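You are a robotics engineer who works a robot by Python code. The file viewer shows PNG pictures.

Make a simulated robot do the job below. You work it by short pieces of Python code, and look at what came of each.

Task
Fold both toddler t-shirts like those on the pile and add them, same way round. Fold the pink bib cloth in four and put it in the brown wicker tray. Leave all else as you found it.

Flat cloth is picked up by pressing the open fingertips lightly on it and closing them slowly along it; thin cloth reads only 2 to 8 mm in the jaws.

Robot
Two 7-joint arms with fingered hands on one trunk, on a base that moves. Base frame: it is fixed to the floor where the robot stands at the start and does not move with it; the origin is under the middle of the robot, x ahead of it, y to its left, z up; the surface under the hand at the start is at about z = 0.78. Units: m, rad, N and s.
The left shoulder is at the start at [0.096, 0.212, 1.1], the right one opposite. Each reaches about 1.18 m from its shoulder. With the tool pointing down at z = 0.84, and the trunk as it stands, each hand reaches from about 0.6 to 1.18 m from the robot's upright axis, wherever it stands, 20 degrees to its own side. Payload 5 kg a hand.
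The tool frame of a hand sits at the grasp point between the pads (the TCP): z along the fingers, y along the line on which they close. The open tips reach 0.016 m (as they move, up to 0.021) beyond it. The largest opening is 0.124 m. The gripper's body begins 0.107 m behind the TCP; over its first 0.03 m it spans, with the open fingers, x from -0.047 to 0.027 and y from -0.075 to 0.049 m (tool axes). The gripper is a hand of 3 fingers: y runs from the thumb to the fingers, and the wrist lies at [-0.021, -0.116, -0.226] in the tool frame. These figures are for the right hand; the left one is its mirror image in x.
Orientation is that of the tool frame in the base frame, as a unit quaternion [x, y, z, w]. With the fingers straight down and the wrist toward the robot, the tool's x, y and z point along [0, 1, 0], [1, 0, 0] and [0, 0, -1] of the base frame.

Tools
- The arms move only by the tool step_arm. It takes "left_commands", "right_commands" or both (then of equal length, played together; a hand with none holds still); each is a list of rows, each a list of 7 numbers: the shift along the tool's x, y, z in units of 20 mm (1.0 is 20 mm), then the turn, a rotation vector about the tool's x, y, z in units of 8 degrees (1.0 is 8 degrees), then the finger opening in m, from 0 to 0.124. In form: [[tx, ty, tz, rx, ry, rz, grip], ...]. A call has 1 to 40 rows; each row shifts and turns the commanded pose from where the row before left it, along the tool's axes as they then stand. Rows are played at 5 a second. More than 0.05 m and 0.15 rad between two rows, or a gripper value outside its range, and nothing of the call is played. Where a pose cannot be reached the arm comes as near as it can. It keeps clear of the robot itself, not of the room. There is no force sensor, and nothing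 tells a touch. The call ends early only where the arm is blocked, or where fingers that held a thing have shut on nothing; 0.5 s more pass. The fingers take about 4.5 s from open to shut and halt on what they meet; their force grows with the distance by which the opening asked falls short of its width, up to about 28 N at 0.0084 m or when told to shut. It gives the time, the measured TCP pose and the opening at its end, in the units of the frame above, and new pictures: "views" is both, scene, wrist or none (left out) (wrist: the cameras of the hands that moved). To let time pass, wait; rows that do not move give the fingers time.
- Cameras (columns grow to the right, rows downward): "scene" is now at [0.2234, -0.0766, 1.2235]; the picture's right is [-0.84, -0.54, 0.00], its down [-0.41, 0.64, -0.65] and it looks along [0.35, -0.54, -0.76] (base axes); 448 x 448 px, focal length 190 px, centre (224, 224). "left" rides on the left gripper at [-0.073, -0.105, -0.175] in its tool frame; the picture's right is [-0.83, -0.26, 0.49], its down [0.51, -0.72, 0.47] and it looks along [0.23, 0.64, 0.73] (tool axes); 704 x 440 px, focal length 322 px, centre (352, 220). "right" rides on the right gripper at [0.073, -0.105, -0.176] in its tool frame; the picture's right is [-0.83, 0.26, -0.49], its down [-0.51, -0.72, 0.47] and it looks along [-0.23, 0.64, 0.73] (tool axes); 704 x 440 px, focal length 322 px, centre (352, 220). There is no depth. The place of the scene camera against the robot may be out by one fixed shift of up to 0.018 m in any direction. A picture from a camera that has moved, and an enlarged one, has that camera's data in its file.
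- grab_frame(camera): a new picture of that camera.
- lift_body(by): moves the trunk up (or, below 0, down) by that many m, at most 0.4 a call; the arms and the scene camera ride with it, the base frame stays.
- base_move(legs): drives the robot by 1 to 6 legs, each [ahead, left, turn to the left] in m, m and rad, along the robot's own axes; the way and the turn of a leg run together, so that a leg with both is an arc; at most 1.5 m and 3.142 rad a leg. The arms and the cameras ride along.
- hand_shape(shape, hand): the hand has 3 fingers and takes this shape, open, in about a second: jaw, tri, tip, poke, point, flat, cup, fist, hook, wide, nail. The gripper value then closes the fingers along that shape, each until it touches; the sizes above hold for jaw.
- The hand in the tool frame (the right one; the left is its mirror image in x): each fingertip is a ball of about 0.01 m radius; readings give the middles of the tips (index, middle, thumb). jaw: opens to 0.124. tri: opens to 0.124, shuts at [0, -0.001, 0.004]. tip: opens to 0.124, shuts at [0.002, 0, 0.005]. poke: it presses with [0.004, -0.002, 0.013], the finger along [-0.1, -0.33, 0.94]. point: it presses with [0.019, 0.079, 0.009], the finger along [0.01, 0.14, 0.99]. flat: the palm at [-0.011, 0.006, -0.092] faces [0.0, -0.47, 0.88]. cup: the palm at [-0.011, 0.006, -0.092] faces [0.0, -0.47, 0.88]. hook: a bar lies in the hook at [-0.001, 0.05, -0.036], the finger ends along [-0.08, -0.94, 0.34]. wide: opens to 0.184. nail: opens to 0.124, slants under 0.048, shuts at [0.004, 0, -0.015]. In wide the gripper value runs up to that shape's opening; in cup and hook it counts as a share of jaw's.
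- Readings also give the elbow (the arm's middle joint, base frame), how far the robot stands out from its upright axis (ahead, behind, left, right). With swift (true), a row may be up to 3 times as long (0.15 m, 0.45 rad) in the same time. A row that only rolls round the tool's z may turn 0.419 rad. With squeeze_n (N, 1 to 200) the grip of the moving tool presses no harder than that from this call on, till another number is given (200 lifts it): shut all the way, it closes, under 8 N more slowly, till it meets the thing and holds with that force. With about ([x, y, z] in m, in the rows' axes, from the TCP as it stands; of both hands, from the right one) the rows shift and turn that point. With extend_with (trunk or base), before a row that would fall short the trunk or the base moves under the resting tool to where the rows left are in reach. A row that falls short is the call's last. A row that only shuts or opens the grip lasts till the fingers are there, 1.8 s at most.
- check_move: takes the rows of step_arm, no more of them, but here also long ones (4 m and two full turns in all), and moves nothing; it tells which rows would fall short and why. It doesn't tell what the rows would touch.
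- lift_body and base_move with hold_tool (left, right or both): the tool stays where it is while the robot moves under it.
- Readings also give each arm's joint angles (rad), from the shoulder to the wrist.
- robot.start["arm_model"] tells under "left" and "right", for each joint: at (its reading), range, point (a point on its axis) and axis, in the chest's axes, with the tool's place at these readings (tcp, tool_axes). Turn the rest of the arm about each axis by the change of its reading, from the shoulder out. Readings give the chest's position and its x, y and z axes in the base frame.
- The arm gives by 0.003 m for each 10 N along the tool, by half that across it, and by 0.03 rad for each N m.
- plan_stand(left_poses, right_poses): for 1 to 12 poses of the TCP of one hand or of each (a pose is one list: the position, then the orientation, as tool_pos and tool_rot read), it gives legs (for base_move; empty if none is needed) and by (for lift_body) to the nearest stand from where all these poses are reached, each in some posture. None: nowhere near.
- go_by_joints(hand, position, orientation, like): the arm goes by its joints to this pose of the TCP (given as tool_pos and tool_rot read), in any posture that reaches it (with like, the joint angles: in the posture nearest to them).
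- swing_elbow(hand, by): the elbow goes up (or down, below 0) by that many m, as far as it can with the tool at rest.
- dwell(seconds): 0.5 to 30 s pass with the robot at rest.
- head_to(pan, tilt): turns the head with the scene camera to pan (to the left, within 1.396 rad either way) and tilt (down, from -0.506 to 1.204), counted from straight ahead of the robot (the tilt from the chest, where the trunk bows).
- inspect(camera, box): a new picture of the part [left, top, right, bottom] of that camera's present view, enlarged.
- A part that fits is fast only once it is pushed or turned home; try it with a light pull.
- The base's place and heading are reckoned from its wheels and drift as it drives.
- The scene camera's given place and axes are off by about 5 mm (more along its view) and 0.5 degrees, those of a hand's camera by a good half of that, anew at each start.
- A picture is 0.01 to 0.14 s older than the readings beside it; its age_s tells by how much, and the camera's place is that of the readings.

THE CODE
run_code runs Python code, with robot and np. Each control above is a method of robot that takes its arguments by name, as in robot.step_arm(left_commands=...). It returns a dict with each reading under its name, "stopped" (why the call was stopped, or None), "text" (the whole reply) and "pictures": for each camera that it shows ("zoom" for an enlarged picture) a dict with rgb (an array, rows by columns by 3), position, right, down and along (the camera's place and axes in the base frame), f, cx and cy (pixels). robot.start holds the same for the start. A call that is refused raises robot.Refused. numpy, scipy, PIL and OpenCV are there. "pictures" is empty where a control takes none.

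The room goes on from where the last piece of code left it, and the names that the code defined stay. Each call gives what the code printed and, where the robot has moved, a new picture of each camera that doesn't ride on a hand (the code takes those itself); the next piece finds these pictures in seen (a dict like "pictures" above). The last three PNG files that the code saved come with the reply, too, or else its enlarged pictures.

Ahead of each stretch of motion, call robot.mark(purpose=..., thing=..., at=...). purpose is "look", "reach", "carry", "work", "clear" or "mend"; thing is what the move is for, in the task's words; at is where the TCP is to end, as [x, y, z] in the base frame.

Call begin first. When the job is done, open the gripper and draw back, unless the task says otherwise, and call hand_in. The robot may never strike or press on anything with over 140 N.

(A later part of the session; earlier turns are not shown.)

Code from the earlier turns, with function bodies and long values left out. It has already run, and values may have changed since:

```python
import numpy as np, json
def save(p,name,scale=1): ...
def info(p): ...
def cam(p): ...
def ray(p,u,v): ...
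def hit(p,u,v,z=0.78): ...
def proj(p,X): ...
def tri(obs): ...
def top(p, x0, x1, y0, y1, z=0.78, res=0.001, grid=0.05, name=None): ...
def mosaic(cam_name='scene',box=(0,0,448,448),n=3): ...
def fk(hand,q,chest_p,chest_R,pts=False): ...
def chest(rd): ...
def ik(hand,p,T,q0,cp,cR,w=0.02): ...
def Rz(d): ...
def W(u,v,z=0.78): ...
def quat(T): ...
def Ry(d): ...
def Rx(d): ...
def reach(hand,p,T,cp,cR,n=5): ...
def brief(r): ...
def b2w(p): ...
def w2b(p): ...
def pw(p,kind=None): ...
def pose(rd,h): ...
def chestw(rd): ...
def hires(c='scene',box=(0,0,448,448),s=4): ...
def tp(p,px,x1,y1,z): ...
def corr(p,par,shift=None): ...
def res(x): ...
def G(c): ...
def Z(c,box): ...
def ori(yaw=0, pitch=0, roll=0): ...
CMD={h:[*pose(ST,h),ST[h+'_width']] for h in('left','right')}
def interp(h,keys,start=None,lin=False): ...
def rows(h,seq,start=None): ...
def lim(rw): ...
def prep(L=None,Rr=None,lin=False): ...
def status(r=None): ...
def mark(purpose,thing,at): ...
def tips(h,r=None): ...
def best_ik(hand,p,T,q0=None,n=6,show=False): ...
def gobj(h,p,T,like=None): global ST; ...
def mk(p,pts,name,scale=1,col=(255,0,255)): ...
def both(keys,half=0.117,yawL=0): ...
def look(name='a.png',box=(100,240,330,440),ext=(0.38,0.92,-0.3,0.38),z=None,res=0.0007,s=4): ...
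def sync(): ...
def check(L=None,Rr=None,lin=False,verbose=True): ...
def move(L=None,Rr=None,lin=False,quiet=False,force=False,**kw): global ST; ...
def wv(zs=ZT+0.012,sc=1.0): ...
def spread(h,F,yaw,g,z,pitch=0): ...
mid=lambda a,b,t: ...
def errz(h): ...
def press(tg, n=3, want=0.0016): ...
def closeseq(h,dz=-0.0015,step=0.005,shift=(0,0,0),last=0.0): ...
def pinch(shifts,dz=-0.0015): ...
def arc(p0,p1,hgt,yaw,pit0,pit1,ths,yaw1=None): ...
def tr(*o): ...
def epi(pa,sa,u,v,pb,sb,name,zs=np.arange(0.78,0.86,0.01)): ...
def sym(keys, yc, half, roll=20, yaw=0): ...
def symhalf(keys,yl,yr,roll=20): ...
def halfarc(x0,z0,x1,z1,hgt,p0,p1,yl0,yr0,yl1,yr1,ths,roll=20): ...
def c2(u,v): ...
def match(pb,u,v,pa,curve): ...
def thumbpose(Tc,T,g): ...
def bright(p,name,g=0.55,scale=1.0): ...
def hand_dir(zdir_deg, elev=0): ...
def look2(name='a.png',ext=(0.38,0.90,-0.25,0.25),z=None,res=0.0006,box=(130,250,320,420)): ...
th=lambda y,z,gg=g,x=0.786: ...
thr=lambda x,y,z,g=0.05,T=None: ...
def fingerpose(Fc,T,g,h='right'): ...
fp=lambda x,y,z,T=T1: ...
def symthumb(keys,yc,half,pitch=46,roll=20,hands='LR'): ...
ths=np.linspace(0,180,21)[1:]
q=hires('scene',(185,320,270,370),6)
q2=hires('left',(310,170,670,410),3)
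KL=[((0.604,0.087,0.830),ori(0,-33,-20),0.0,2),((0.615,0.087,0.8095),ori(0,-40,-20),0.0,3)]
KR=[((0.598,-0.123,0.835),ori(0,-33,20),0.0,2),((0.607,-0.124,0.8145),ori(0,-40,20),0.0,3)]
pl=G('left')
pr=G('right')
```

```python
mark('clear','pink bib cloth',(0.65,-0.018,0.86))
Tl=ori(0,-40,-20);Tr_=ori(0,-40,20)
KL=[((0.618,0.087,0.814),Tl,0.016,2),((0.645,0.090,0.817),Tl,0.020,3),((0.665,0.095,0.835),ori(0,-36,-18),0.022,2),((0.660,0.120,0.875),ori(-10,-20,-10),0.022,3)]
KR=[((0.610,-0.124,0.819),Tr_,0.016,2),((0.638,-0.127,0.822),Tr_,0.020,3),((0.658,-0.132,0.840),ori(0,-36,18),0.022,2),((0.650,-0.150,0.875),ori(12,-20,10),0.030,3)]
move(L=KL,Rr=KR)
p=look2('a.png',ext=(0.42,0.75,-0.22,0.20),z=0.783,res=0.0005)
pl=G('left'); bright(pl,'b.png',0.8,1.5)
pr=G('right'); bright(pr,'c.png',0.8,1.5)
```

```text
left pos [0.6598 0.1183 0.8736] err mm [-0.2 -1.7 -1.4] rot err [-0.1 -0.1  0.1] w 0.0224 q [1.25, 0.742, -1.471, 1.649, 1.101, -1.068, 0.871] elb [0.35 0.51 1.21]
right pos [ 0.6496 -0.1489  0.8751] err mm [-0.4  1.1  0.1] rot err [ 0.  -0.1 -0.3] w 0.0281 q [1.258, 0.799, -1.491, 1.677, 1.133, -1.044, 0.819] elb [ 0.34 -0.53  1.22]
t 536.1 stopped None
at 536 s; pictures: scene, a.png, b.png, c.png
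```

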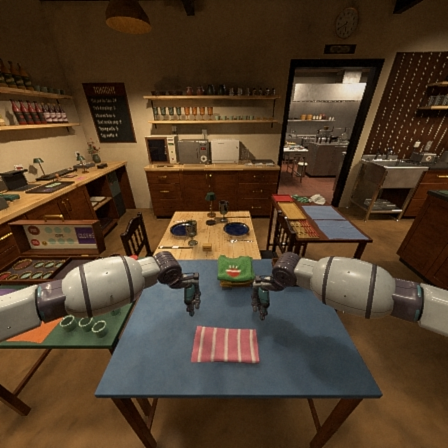

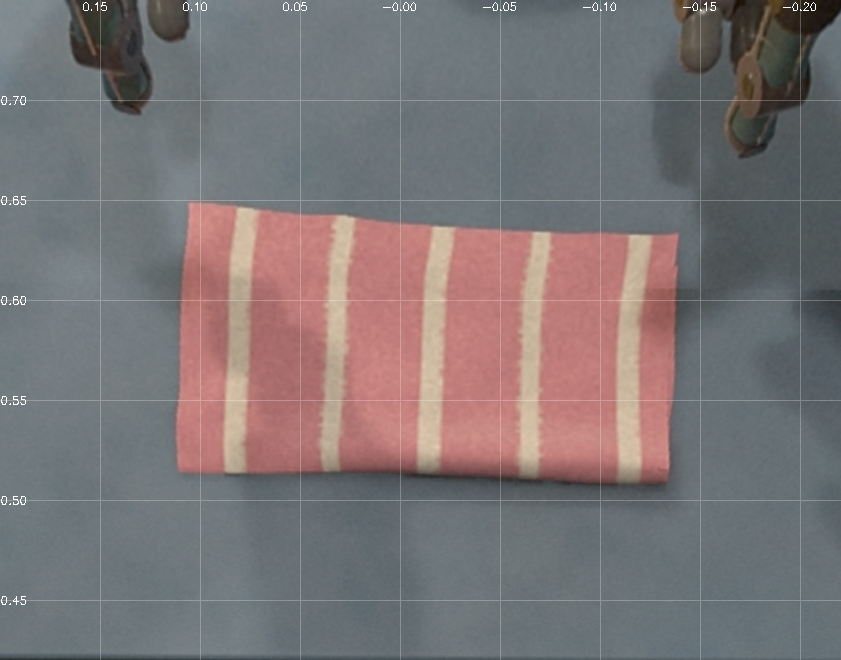

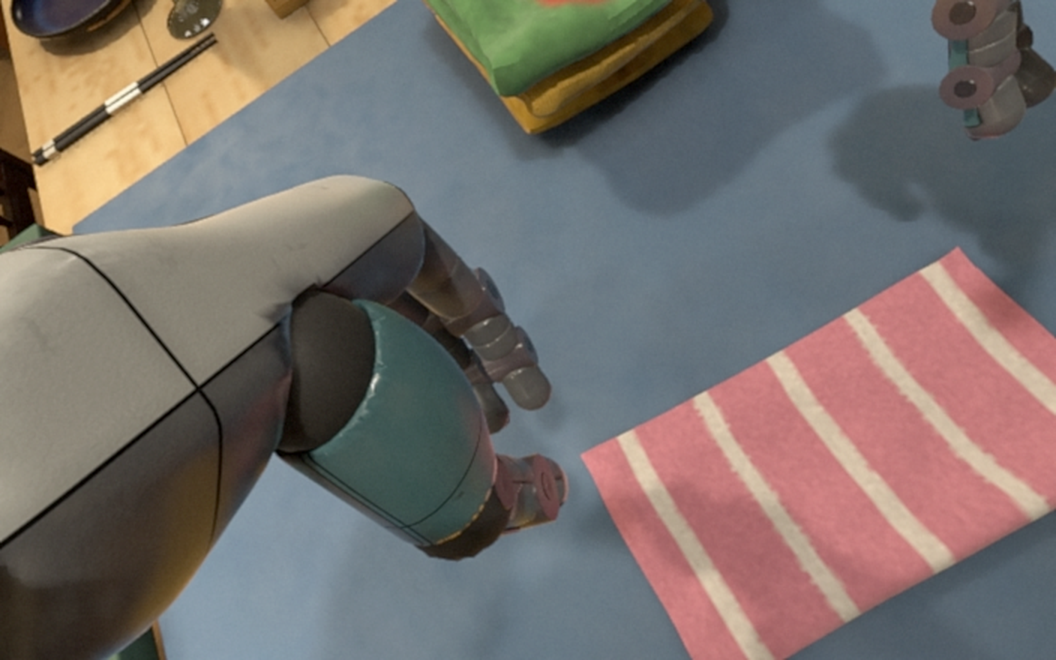

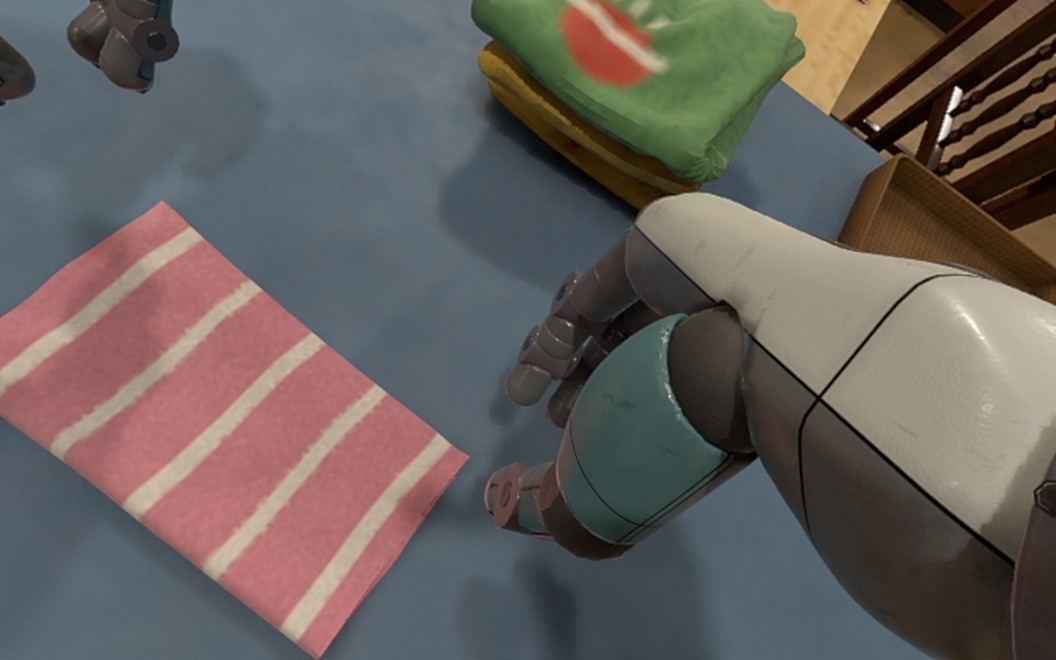

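```python
mark('reach','pink bib cloth',(0.572,-0.027,0.80))
KL=[((0.60,0.22,0.91),ori(-14,-4,-4),0.022,6),((0.52,0.30,0.93),ori(-20,8,0),0.022,6)]
KR=[((0.605,-0.085,0.865),ori(52,-8,4),0.06,6),((0.572,-0.027,0.822),ori(88,0,0),0.088,6)]
if check(L=KL,Rr=KR):
    move(L=KL,Rr=KR)
    print(tips('right'))
```

```text
rows 12 {'left': (0.0212, 0.052), 'right': (0.0142, 0.126)} every row is in reach
left pos [0.5193 0.2981 0.9291] err mm [-0.7 -1.9 -0.9] rot err [-0.1 -0.1 -0.1] w 0.0224 q [1.033, 1.377, -1.443, 2.217, 0.447, -0.637, 0.99] elb [0.11 0.67 1.3 ]
right pos [ 0.5715 -0.0255  0.8213] err mm [-0.5  1.5 -0.7] rot err [-0.1 -0.2 -0.1] w 0.0829 q [1.203, 0.693, -1.585, 1.681, 1.552, -0.742, -0.712] elb [ 0.35 -0.49  1.18]
t 539.0 stopped None
[[ 0.56569626  0.02484543  0.81640893]
 [ 0.58963102  0.0252692   0.81571065]
 [ 0.5690505  -0.07754528  0.81695763]]
at 539 s; pictures: scene
```

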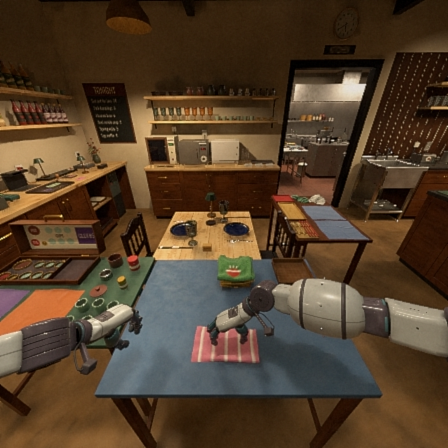

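```python
move(Rr=[((0.572,-0.027,0.806),ori(88,0.5,0),0.088,2)],quiet=True)
press({'right':(0.572,-0.027,0.7970)},2,want=0.001)
zr=CMD['right'][0][2]; print(tips('right'))
mark('work','pink bib cloth',(0.499,-0.11,zr))
move(Rr=[((0.555,-0.075,zr),ori(44,0.5,0),0.088,8),((0.520,-0.105,zr),ori(6,0.5,0),0.088,7),((0.499,-0.110,zr),ori(0,0.5,0),0.088,3)])
p=look2('a.png',ext=(0.35,0.70,-0.28,0.08),z=0.783,res=0.0005,box=(180,300,320,448))
pr=G('right'); bright(pr,'c.png',0.8,1.5)
pl=G('left'); bright(pl,'b.png',0.8,1.5)
```

```text
{'right': (np.float64(0.797), np.float64(-0.8))}
{'right': (np.float64(0.7945), np.float64(1.3))}
[[ 0.56463926  0.02680243  0.79054156]
 [ 0.58876509  0.02711502  0.79104792]
 [ 0.56888598 -0.08123541  0.79088771]]
left pos [0.5199 0.298  0.9287] err mm [-0.1 -2.  -1.3] rot err [-0.1  0.  -0.2] w 0.0224 q [1.033, 1.374, -1.445, 2.213, 0.452, -0.639, 0.988] elb [0.11 0.67 1.3 ]
right pos [ 0.4977 -0.1094  0.7957] err mm [-1.3  0.6  1.2] rot err [-0.1 -0.  -0.4] w 0.0883 q [0.63, 0.787, -1.199, 2.103, 0.105, -1.316, 1.288] elb [ 0.19 -0.53  1.06]
t 546.5 stopped None
at 547 s; pictures: scene, a.png, c.png, b.png
```

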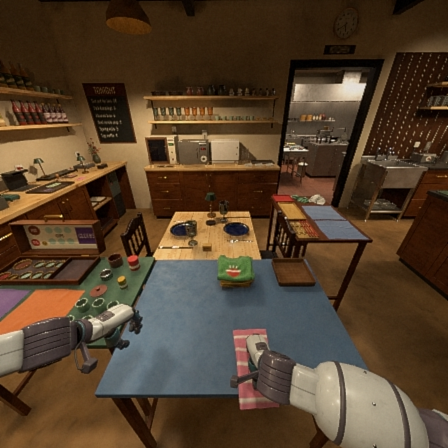

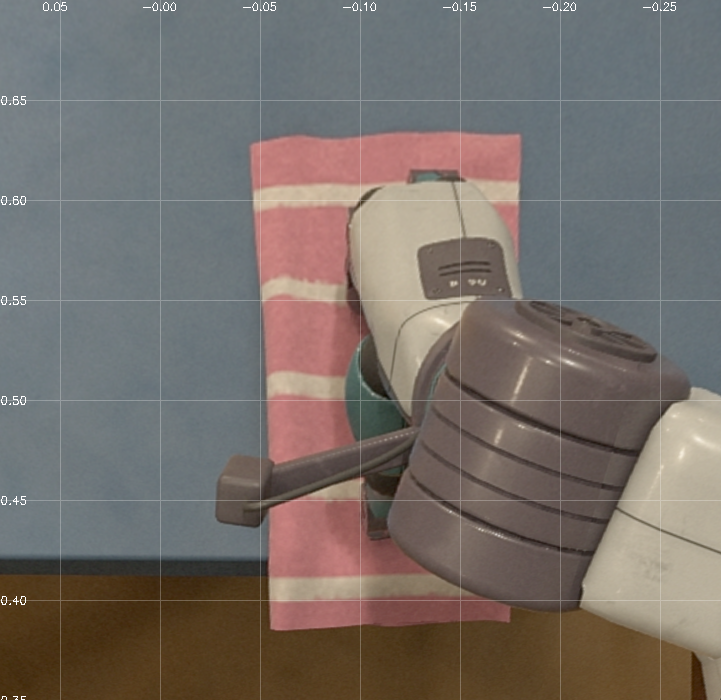

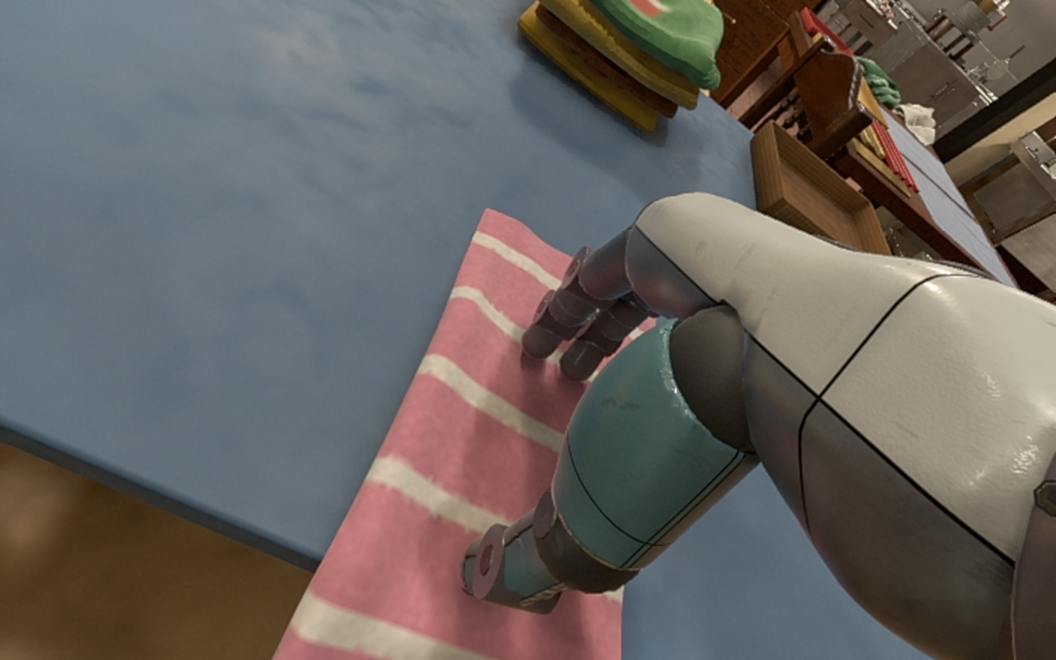

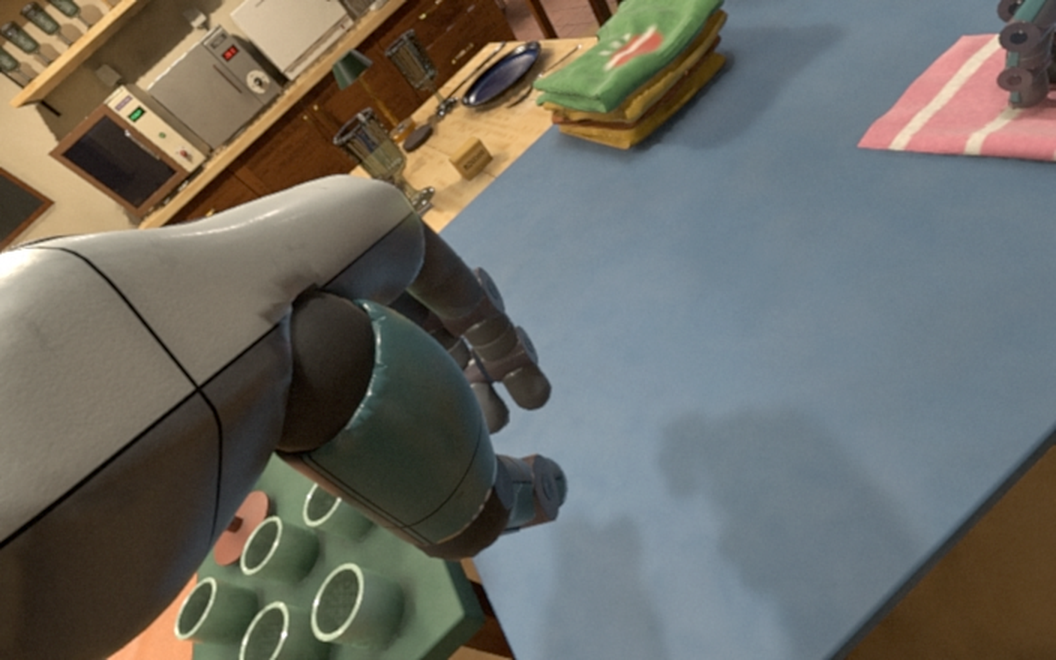

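```python
yc=-0.115; hf=0.046
mark('reach','pink bib cloth',(0.405,yc,0.794))
K=sym([(0.40,0.852,24,0.06,5),(0.356,0.82,41,0.06,3),(0.354,0.787,46,0.06,3)],yc,hf)
K['Rr']=[((0.495,-0.112,0.820),ori(0,2,2),0.08,2)]+K['Rr']
K['L']=[((0.49,0.25,0.925),ori(-17,11,-3),0.03,2),((0.385,0.05,0.875),ori(-6,30,-14),0.05,5),((0.354,yc+hf+0.018,0.822),ori(0,43,-20),0.06,3),K['L'][-1]]
if check(**K):
    move(**K)
    p=look2('a.png',ext=(0.35,0.70,-0.28,0.08),z=0.783,res=0.0005,box=(180,300,320,448))
    pl=G('left'); bright(pl,'b.png',0.8,1.5)
    pr=G('right'); bright(pr,'c.png',0.8,1.5)
    print(tips('left'),tips('right'))
```

```text
rows 13 {'left': (0.0506, 0.082), 'right': (0.0285, 0.099)} every row is in reach
Traceback (most recent call last):
  File "code164", line 7, in <module>
    move(**K)
    ~~~~^^^^^
  File "code25", line 22, in move
    assert a<=0.05*k and b<=0.15*k,(h,a,b)
           ^^^^^^^^^^^^^^^^^^^^^^^
AssertionError: ('left', np.float64(0.0506), np.float64(0.082))
at 547 s; pictures: scene
```

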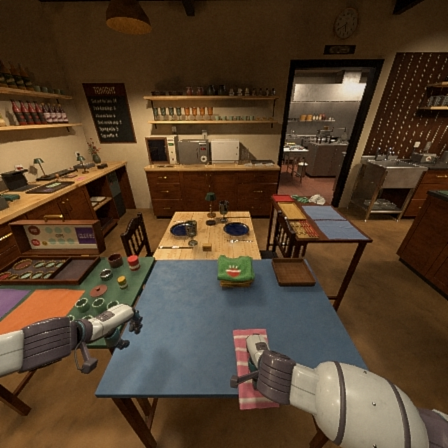

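```python
K=sym([(0.40,0.852,24,0.06,6),(0.356,0.82,41,0.06,3),(0.354,0.787,46,0.06,3)],yc,hf)
K['Rr']=[((0.495,-0.112,0.820),ori(0,2,2),0.08,2)]+K['Rr']
K['L']=[((0.49,0.25,0.925),ori(-17,11,-3),0.03,2),((0.385,0.05,0.875),ori(-6,30,-14),0.05,6),((0.354,yc+hf+0.018,0.822),ori(0,43,-20),0.06,3),K['L'][-1]]
if check(**K):
    move(**K)
    p=look2('a.png',ext=(0.35,0.70,-0.28,0.08),z=0.783,res=0.0005,box=(180,300,320,448))
    pl=G('left'); bright(pl,'b.png',0.8,1.5)
    pr=G('right'); bright(pr,'c.png',0.8,1.5)
    print(tips('left'),tips('right'))
```

```text
rows 14 {'left': (0.0452, 0.082), 'right': (0.0235, 0.099)} every row is in reach
left pos [ 0.3546 -0.0713  0.7831] err mm [ 0.6 -2.3 -1.4] rot err [-0.  -0.2  0.1] w 0.0583 q [0.358, 0.597, -1.573, 1.95, -1.332, -1.237, 2.005] elb [0.1  0.45 0.97]
right pos [ 0.353  -0.1586  0.7893] err mm [-1.   2.4 -0.2] rot err [ 0.1 -0.3 -0.6] w 0.0602 q [0.007, 1.0, -1.147, 2.046, -1.562, -0.99, 2.358] elb [-0.01 -0.6   1.09]
t 550.4 stopped None
[[ 0.38272677 -0.08157304  0.81031498]
 [ 0.38861586 -0.05886985  0.80392874]
 [ 0.32935935 -0.07199724  0.75174141]] [[ 0.38152048 -0.15018141  0.81594046]
 [ 0.38668362 -0.17191786  0.81256874]
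 [ 0.32713265 -0.15716377  0.75718111]]
at 550 s; pictures: scene, a.png, b.png, c.png
```

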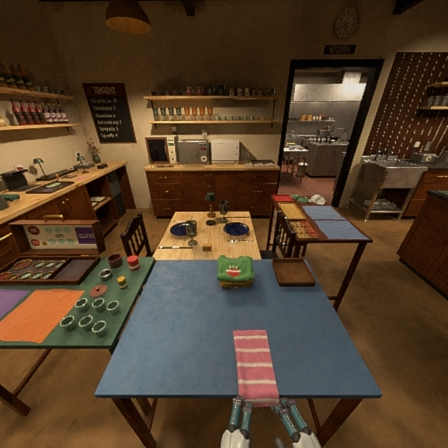

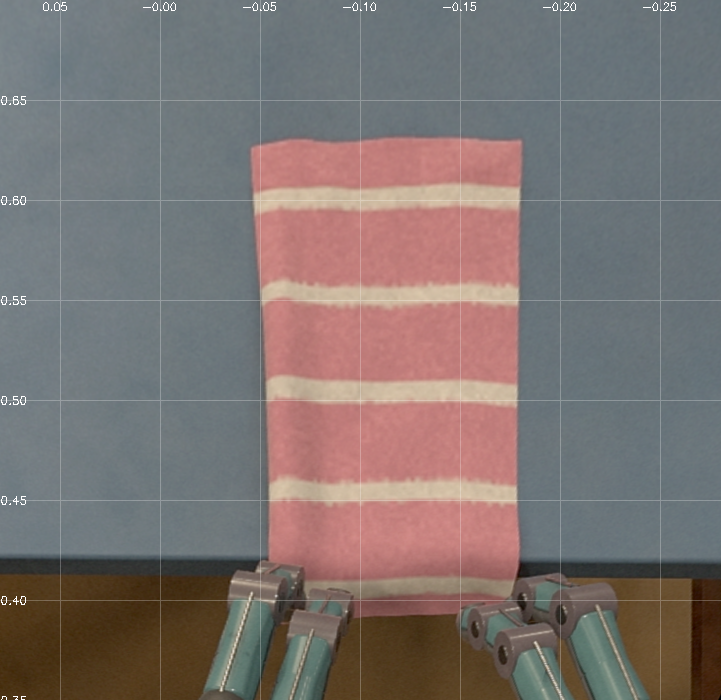

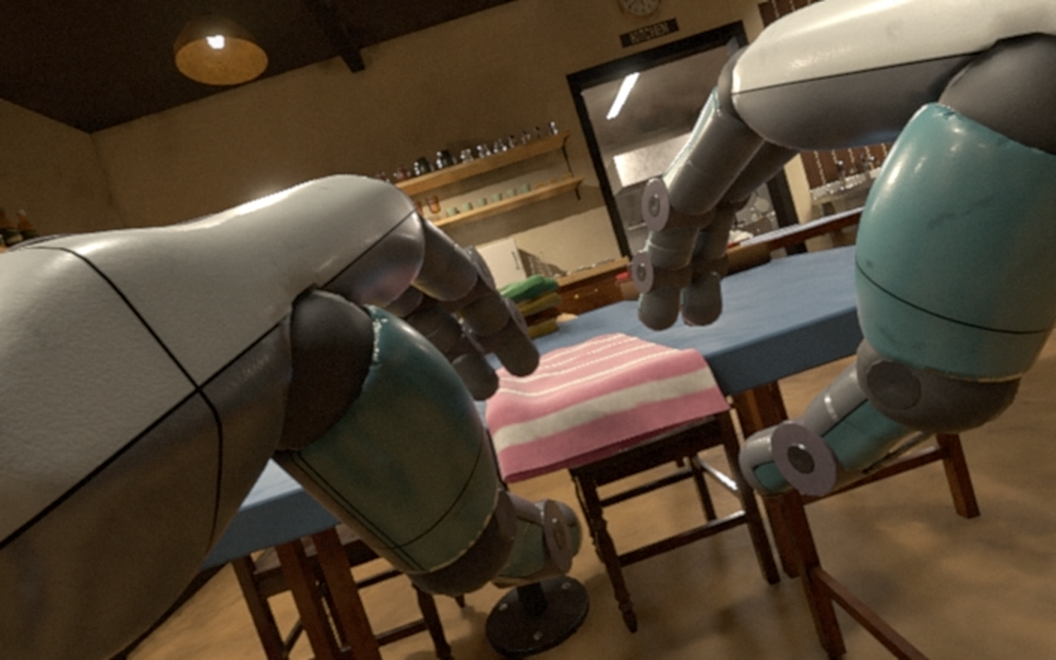

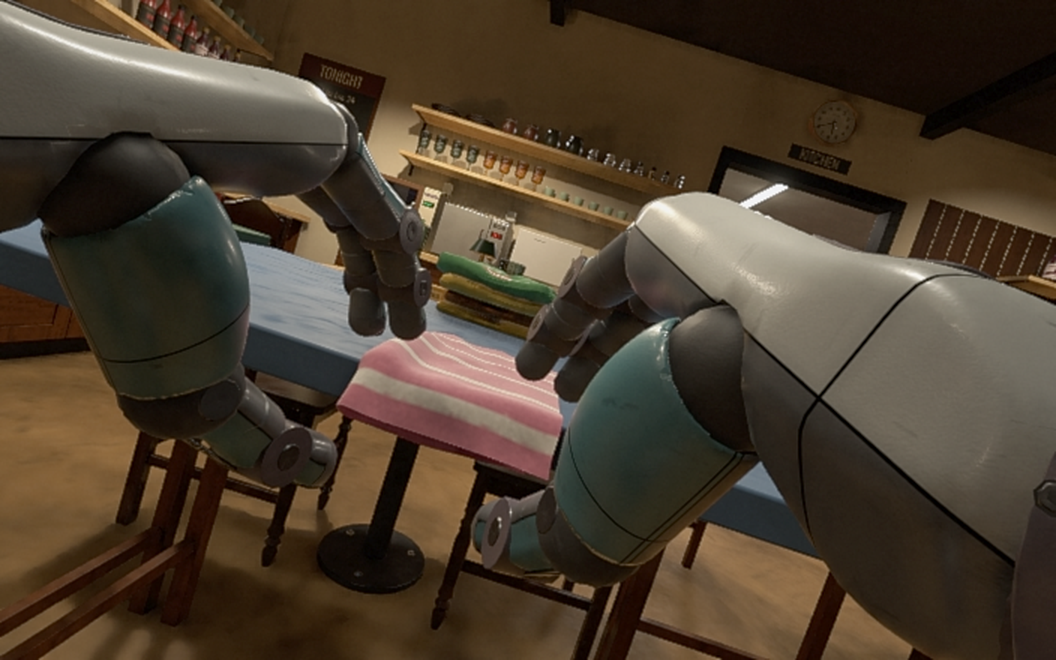

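```python
tr((pl,1.5,503,480),(pr,1.5,337,407)); tr((pl,1.5,730,408),(pr,1.5,548,478))
for z in (0.755,0.765): print(hit(p,*proj(p,np.array([0.392,-0.11,0.783])),z).round(4))
q=hires('right',(215,215,385,330),4); bright(q,'a.png',0.8,1.5)
```

```text
[ 0.4029 -0.0526  0.7518] [0.0021 0.0021]
[ 0.3813 -0.1741  0.7587] [0.0029 0.0029]
[ 0.4005 -0.1136  0.755 ]
[ 0.3974 -0.1123  0.765 ]
at 550 s; pictures: a.png
```

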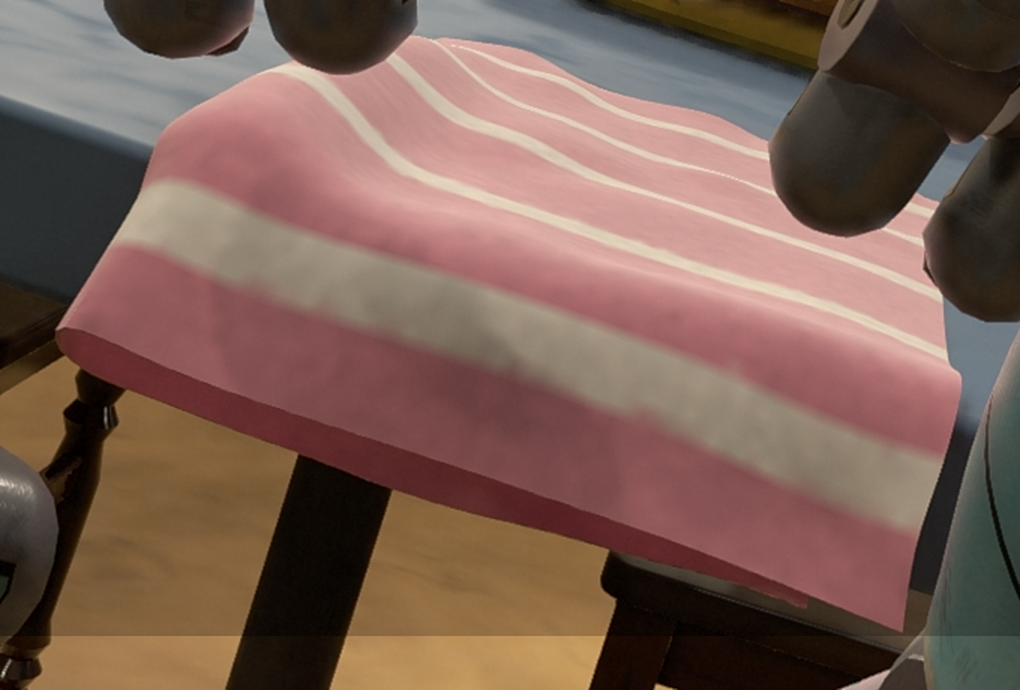

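```python
yc=-0.109; hf=0.041
K=symthumb([(0.365,0.734,0.084,4),(0.418,0.731,0.084,4),(0.418,0.7365,0.084,1),(0.409,0.741,0.078,2),(0.403,0.752,0.064,3),(0.399,0.767,0.044,3),(0.397,0.779,0.026,3)],yc,hf)
if check(**K):
    move(**K)
    p=hires('scene',(215,370,305,430),6); bright(p,'a.png',0.8,1.6)
    pl=G('left'); bright(pl,'b.png',0.8,1.5)
    pr=G('right'); bright(pr,'c.png',0.8,1.5)
```

```text
rows 20 {'left': (0.0175, 0.0), 'right': (0.0175, 0.0)} every row is in reach
left pos [ 0.4121 -0.0686  0.7938] err mm [ 0.8 -1.7 -1.6] rot err [ 0.1 -0.   0.1] w 0.0308 q [0.426, 0.599, -1.529, 1.941, -1.243, -1.18, 1.998] elb [0.13 0.45 0.98]
right pos [ 0.4098 -0.1495  0.8   ] err mm [-1.5  1.5 -0.4] rot err [-0.1 -0.1 -0.7] w 0.0321 q [0.082, 0.967, -1.107, 2.037, -1.459, -0.909, 2.304] elb [ 0.01 -0.59  1.08]
t 554.8 stopped None
at 556 s; pictures: scene, a.png, b.png, c.png
```

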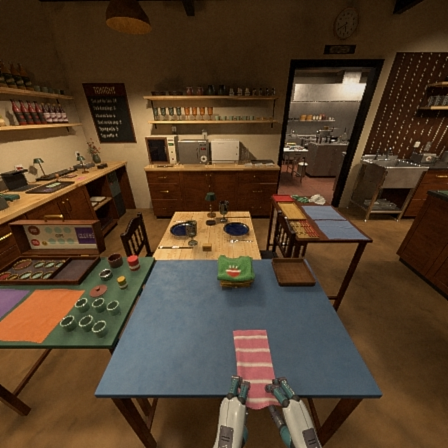

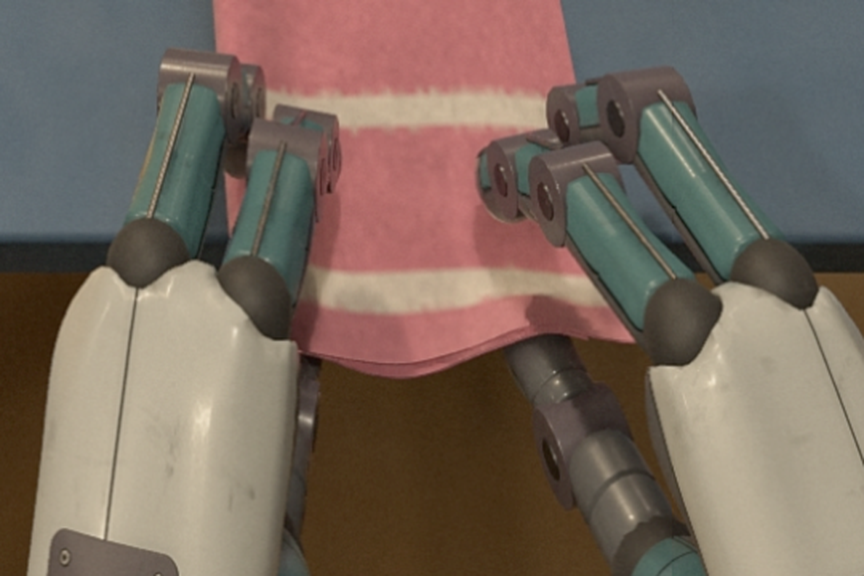

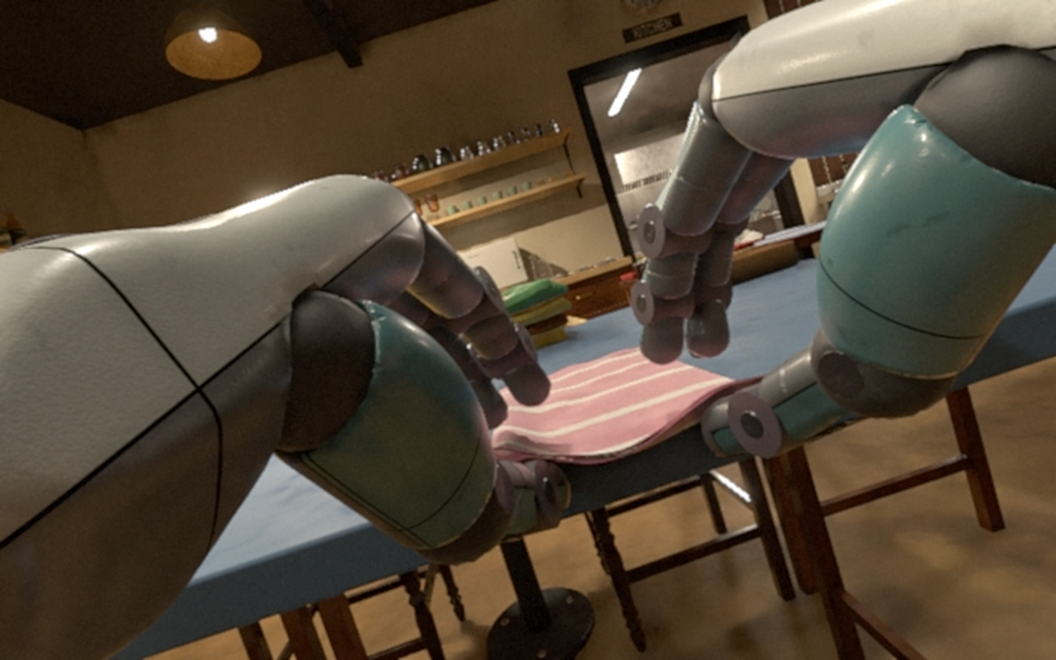

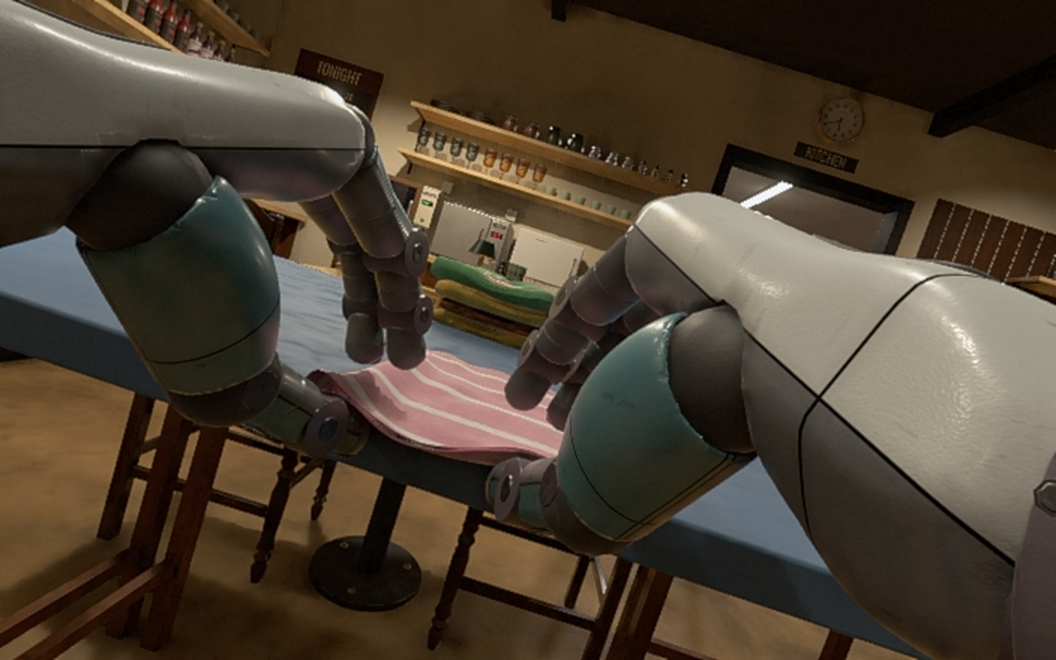

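```python
K=symthumb([(0.399,0.780,0.018,2),(0.400,0.782,0.012,1),(0.400,0.783,0.0,1),(0.400,0.783,0.0,2)],yc,hf)
move(**K)
pl=G('left'); bright(pl,'c.png',0.8,1.5)
mark('work','pink bib cloth',(0.602,yc,0.813))
z0=(CMD['left'][0][2]+CMD['right'][0][2])/2
L_,R_=halfarc(0.406,z0,0.602,0.813,0.074,46,-40,CMD['left'][0][1],CMD['right'][0][1],yc+0.002+hf+0.002,yc+0.002-hf-0.002,ths)
if check(L=L_,Rr=R_):
    move(L=L_[:17],Rr=R_[:17])
    p=look2('a.png',ext=(0.42,0.72,-0.28,0.08),z=0.783,res=0.0005,box=(180,280,320,420))
    pl=G('left'); bright(pl,'b.png',0.8,1.5)
```

```text
left pos [ 0.4068 -0.0688  0.7898] err mm [ 0.5 -1.8 -1.3] rot err [ 0.1 -0.   0.1] w 0.0049 q [0.417, 0.597, -1.531, 1.934, -1.255, -1.182, 2.005] elb [0.12 0.45 0.98]
right pos [ 0.4048 -0.1498  0.7957] err mm [-1.5  1.2 -0.4] rot err [-0.  -0.2 -0.6] w 0.0 q [0.073, 0.965, -1.11, 2.03, -1.475, -0.915, 2.313] elb [ 0.01 -0.59  1.08]
t 557.7 stopped None
rows 20 {'left': (0.0155, 0.075), 'right': (0.0155, 0.075)} every row is in reach
left pos [ 0.5917 -0.0659  0.8413] err mm [ 0.4 -1.8 -1.7] rot err [-0.2 -0.  -0.1] w 0.0019 q [0.944, 0.478, -1.187, 1.672, 0.88, -1.267, 1.236] elb [0.34 0.4  1.08]
right pos [ 0.5905 -0.1496  0.8481] err mm [-0.8  0.5  0.1] rot err [ 0.2 -0.3 -0.3] w 0.0 q [0.967, 0.859, -1.21, 1.761, 1.108, -1.096, 1.028] elb [ 0.27 -0.55  1.16]
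t 562.9 stopped None
at 563 s; pictures: scene, c.png, a.png, b.png
```

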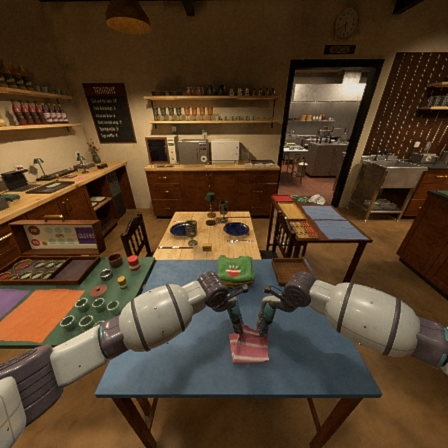

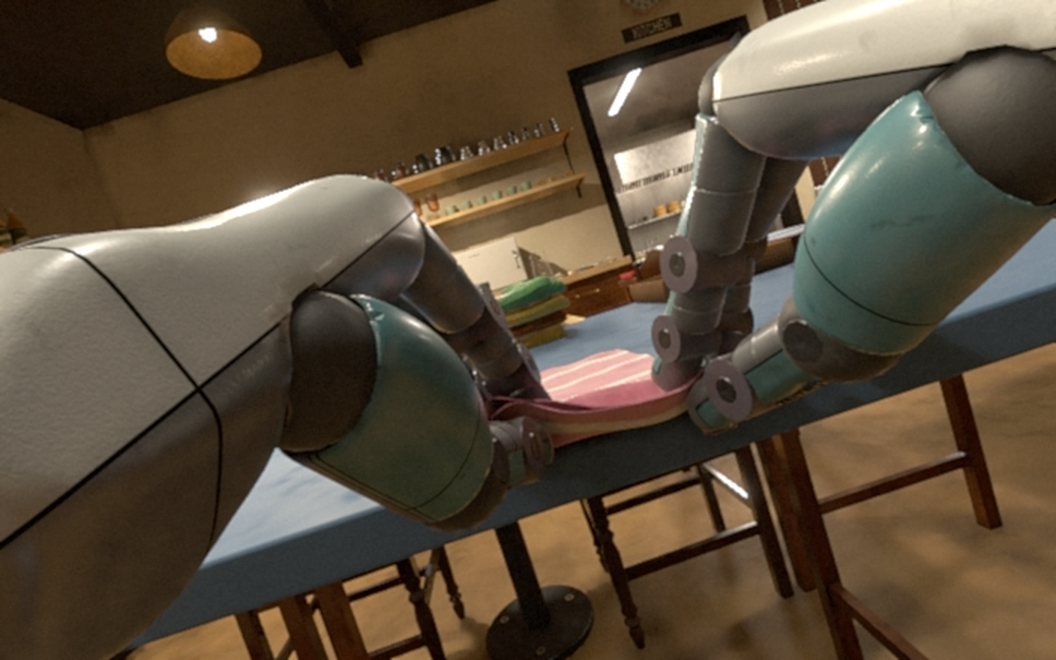

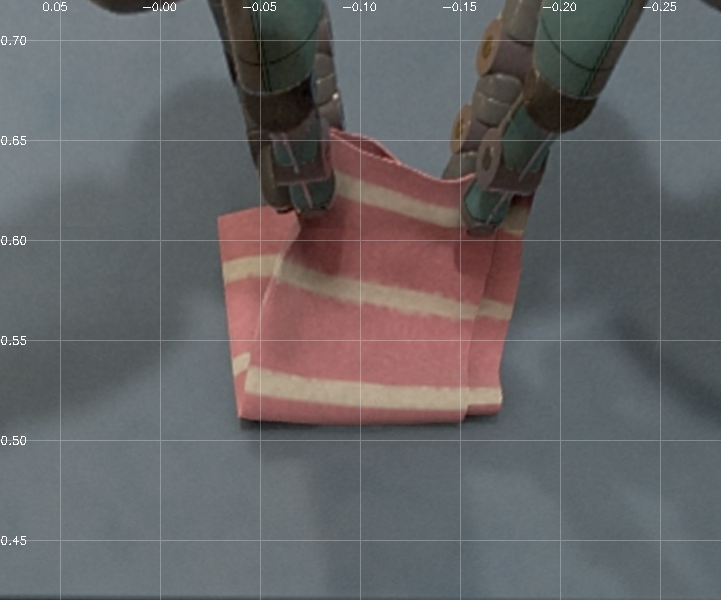

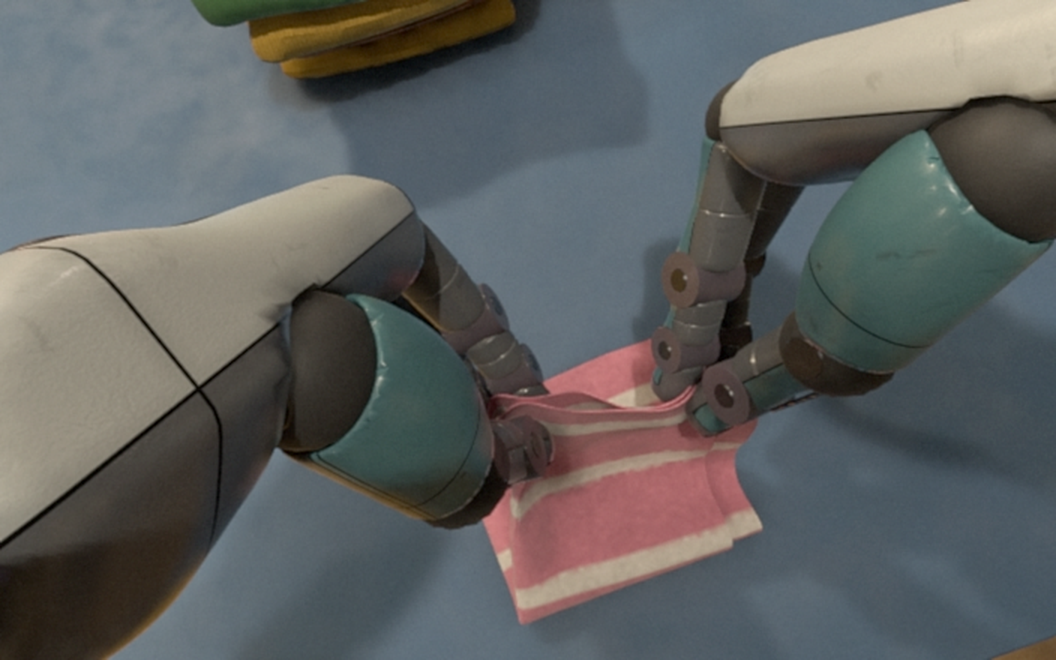

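```python
KL=[((0.597,-0.054,0.826),ori(2,-34,-20),0.0,2),((0.599,-0.046,0.8105),ori(4,-40,-20),0.0,3)]
KR=[((0.600,-0.140,0.831),ori(2,-34,20),0.0,2),((0.606,-0.132,0.8155),ori(4,-40,20),0.0,3)]
move(L=KL,Rr=KR)
p=look2('a.png',ext=(0.42,0.72,-0.28,0.08),z=0.783,res=0.0005,box=(180,280,320,420))
pl=G('left'); bright(pl,'b.png',0.8,1.5)
pr=G('right'); bright(pr,'c.png',0.8,1.5)
```

```text
left pos [ 0.599  -0.0483  0.8083] err mm [-0.  -2.3 -2.2] rot err [ 0.1 -0.2  0.1] w 0.0019 q [0.949, 0.438, -1.166, 1.485, 1.07, -1.318, 1.182] elb [0.34 0.38 1.08]
right pos [ 0.6044 -0.1317  0.815 ] err mm [-1.6  0.3 -0.5] rot err [ 0.  -0.  -0.2] w 0.0 q [1.016, 0.703, -1.232, 1.497, 1.309, -1.248, 0.841] elb [ 0.32 -0.5   1.14]
t 564.5 stopped None
at 565 s; pictures: scene, a.png, b.png, c.png
```

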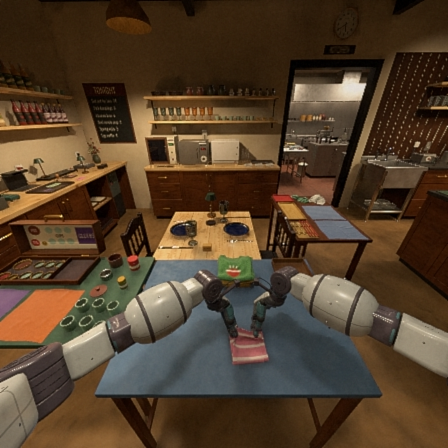

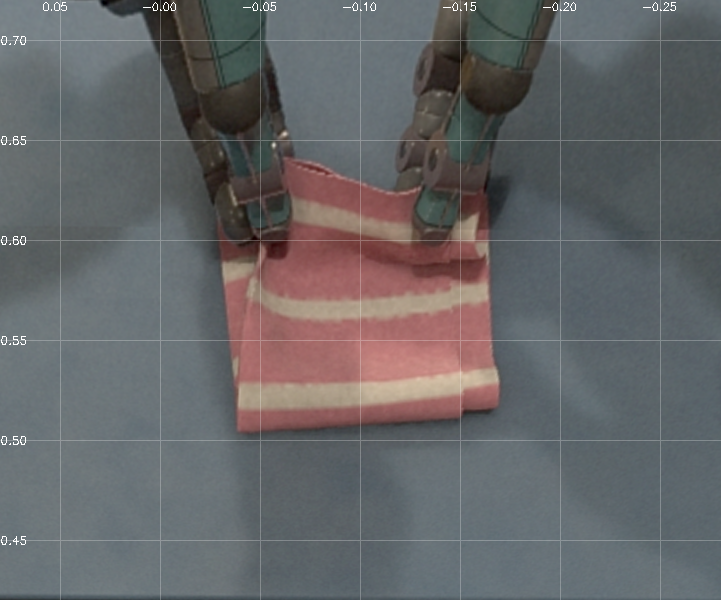

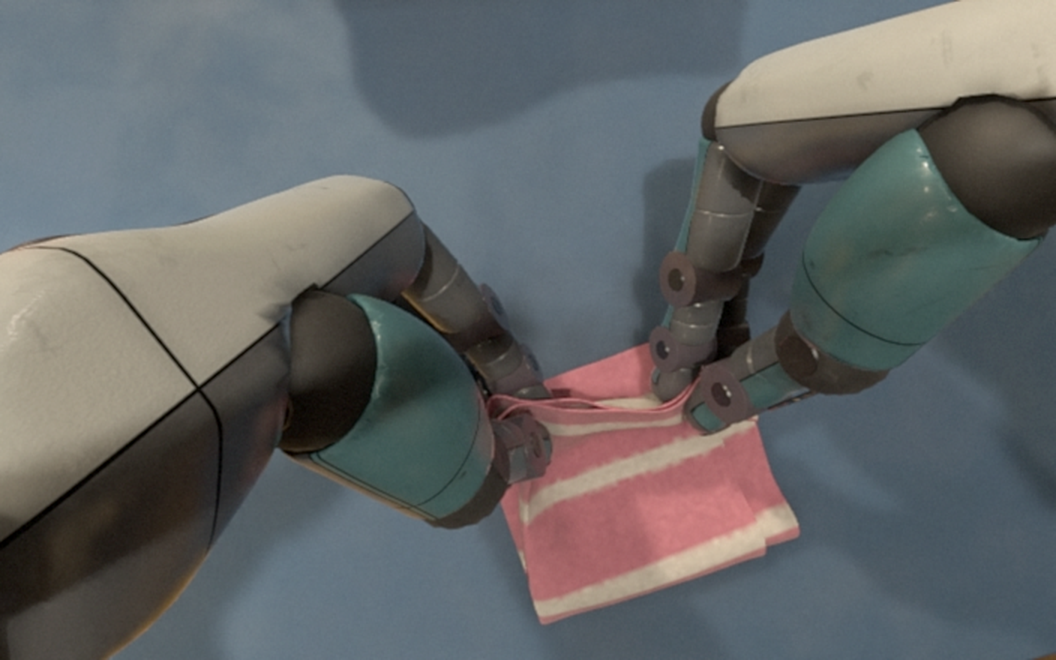

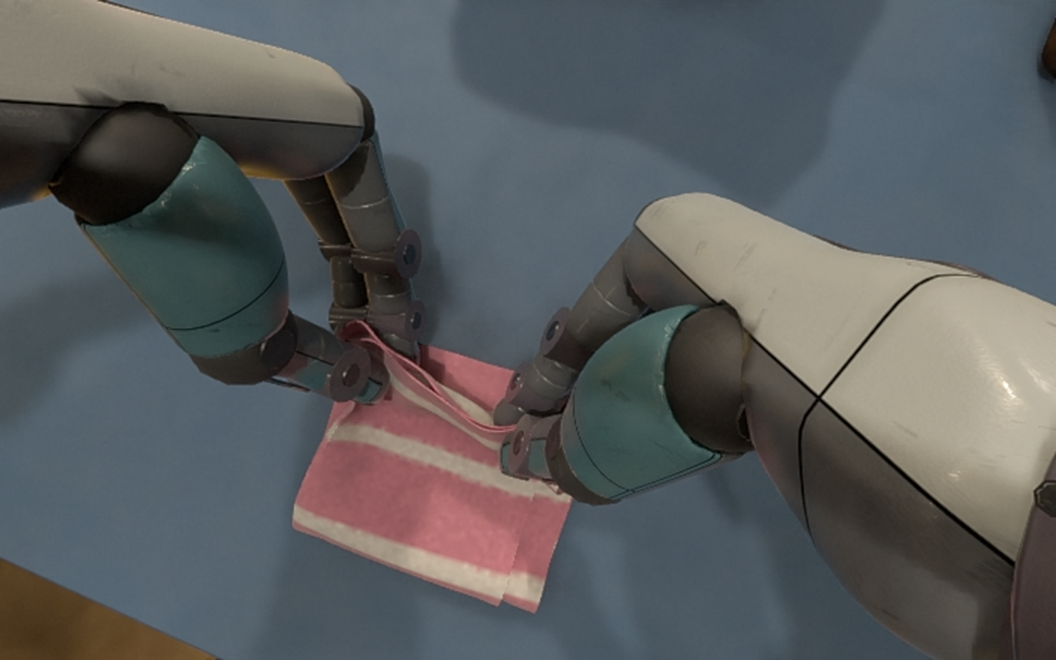

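```python
mark('clear','pink bib cloth',(0.65,-0.09,0.87))
Tl=ori(4,-40,-20);Tr_=ori(4,-40,20)
KL=[((0.601,-0.046,0.8145),Tl,0.016,2),((0.632,-0.041,0.818),Tl,0.020,3),((0.656,-0.030,0.836),ori(2,-36,-18),0.022,2),((0.650,0.03,0.880),ori(-8,-20,-10),0.022,3)]
KR=[((0.608,-0.132,0.8195),Tr_,0.016,2),((0.637,-0.133,0.823),Tr_,0.020,3),((0.660,-0.136,0.841),ori(4,-36,18),0.022,2),((0.650,-0.150,0.878),ori(12,-20,10),0.020,3)]
move(L=KL,Rr=KR)
p=look2('a.png',ext=(0.42,0.72,-0.28,0.08),z=0.783,res=0.0005,box=(180,280,320,420))
pl=G('left'); bright(pl,'b.png',0.8,1.5)
pr=G('right'); bright(pr,'c.png',0.8,1.5)
```

```text
left pos [0.6498 0.0297 0.8788] err mm [-0.2 -0.3 -1.2] rot err [0.1 0.1 0.4] w 0.0219 q [1.065, 0.576, -1.211, 1.66, 0.908, -1.286, 0.946] elb [0.35 0.44 1.13]
right pos [ 0.6482 -0.1494  0.8782] err mm [-1.8  0.6  0.2] rot err [-0.2  0.  -0.3] w 0.0211 q [1.1, 0.78, -1.257, 1.686, 1.059, -1.164, 0.757] elb [ 0.31 -0.53  1.17]
t 567.8 stopped None
at 568 s; pictures: scene, a.png, b.png, c.png
```

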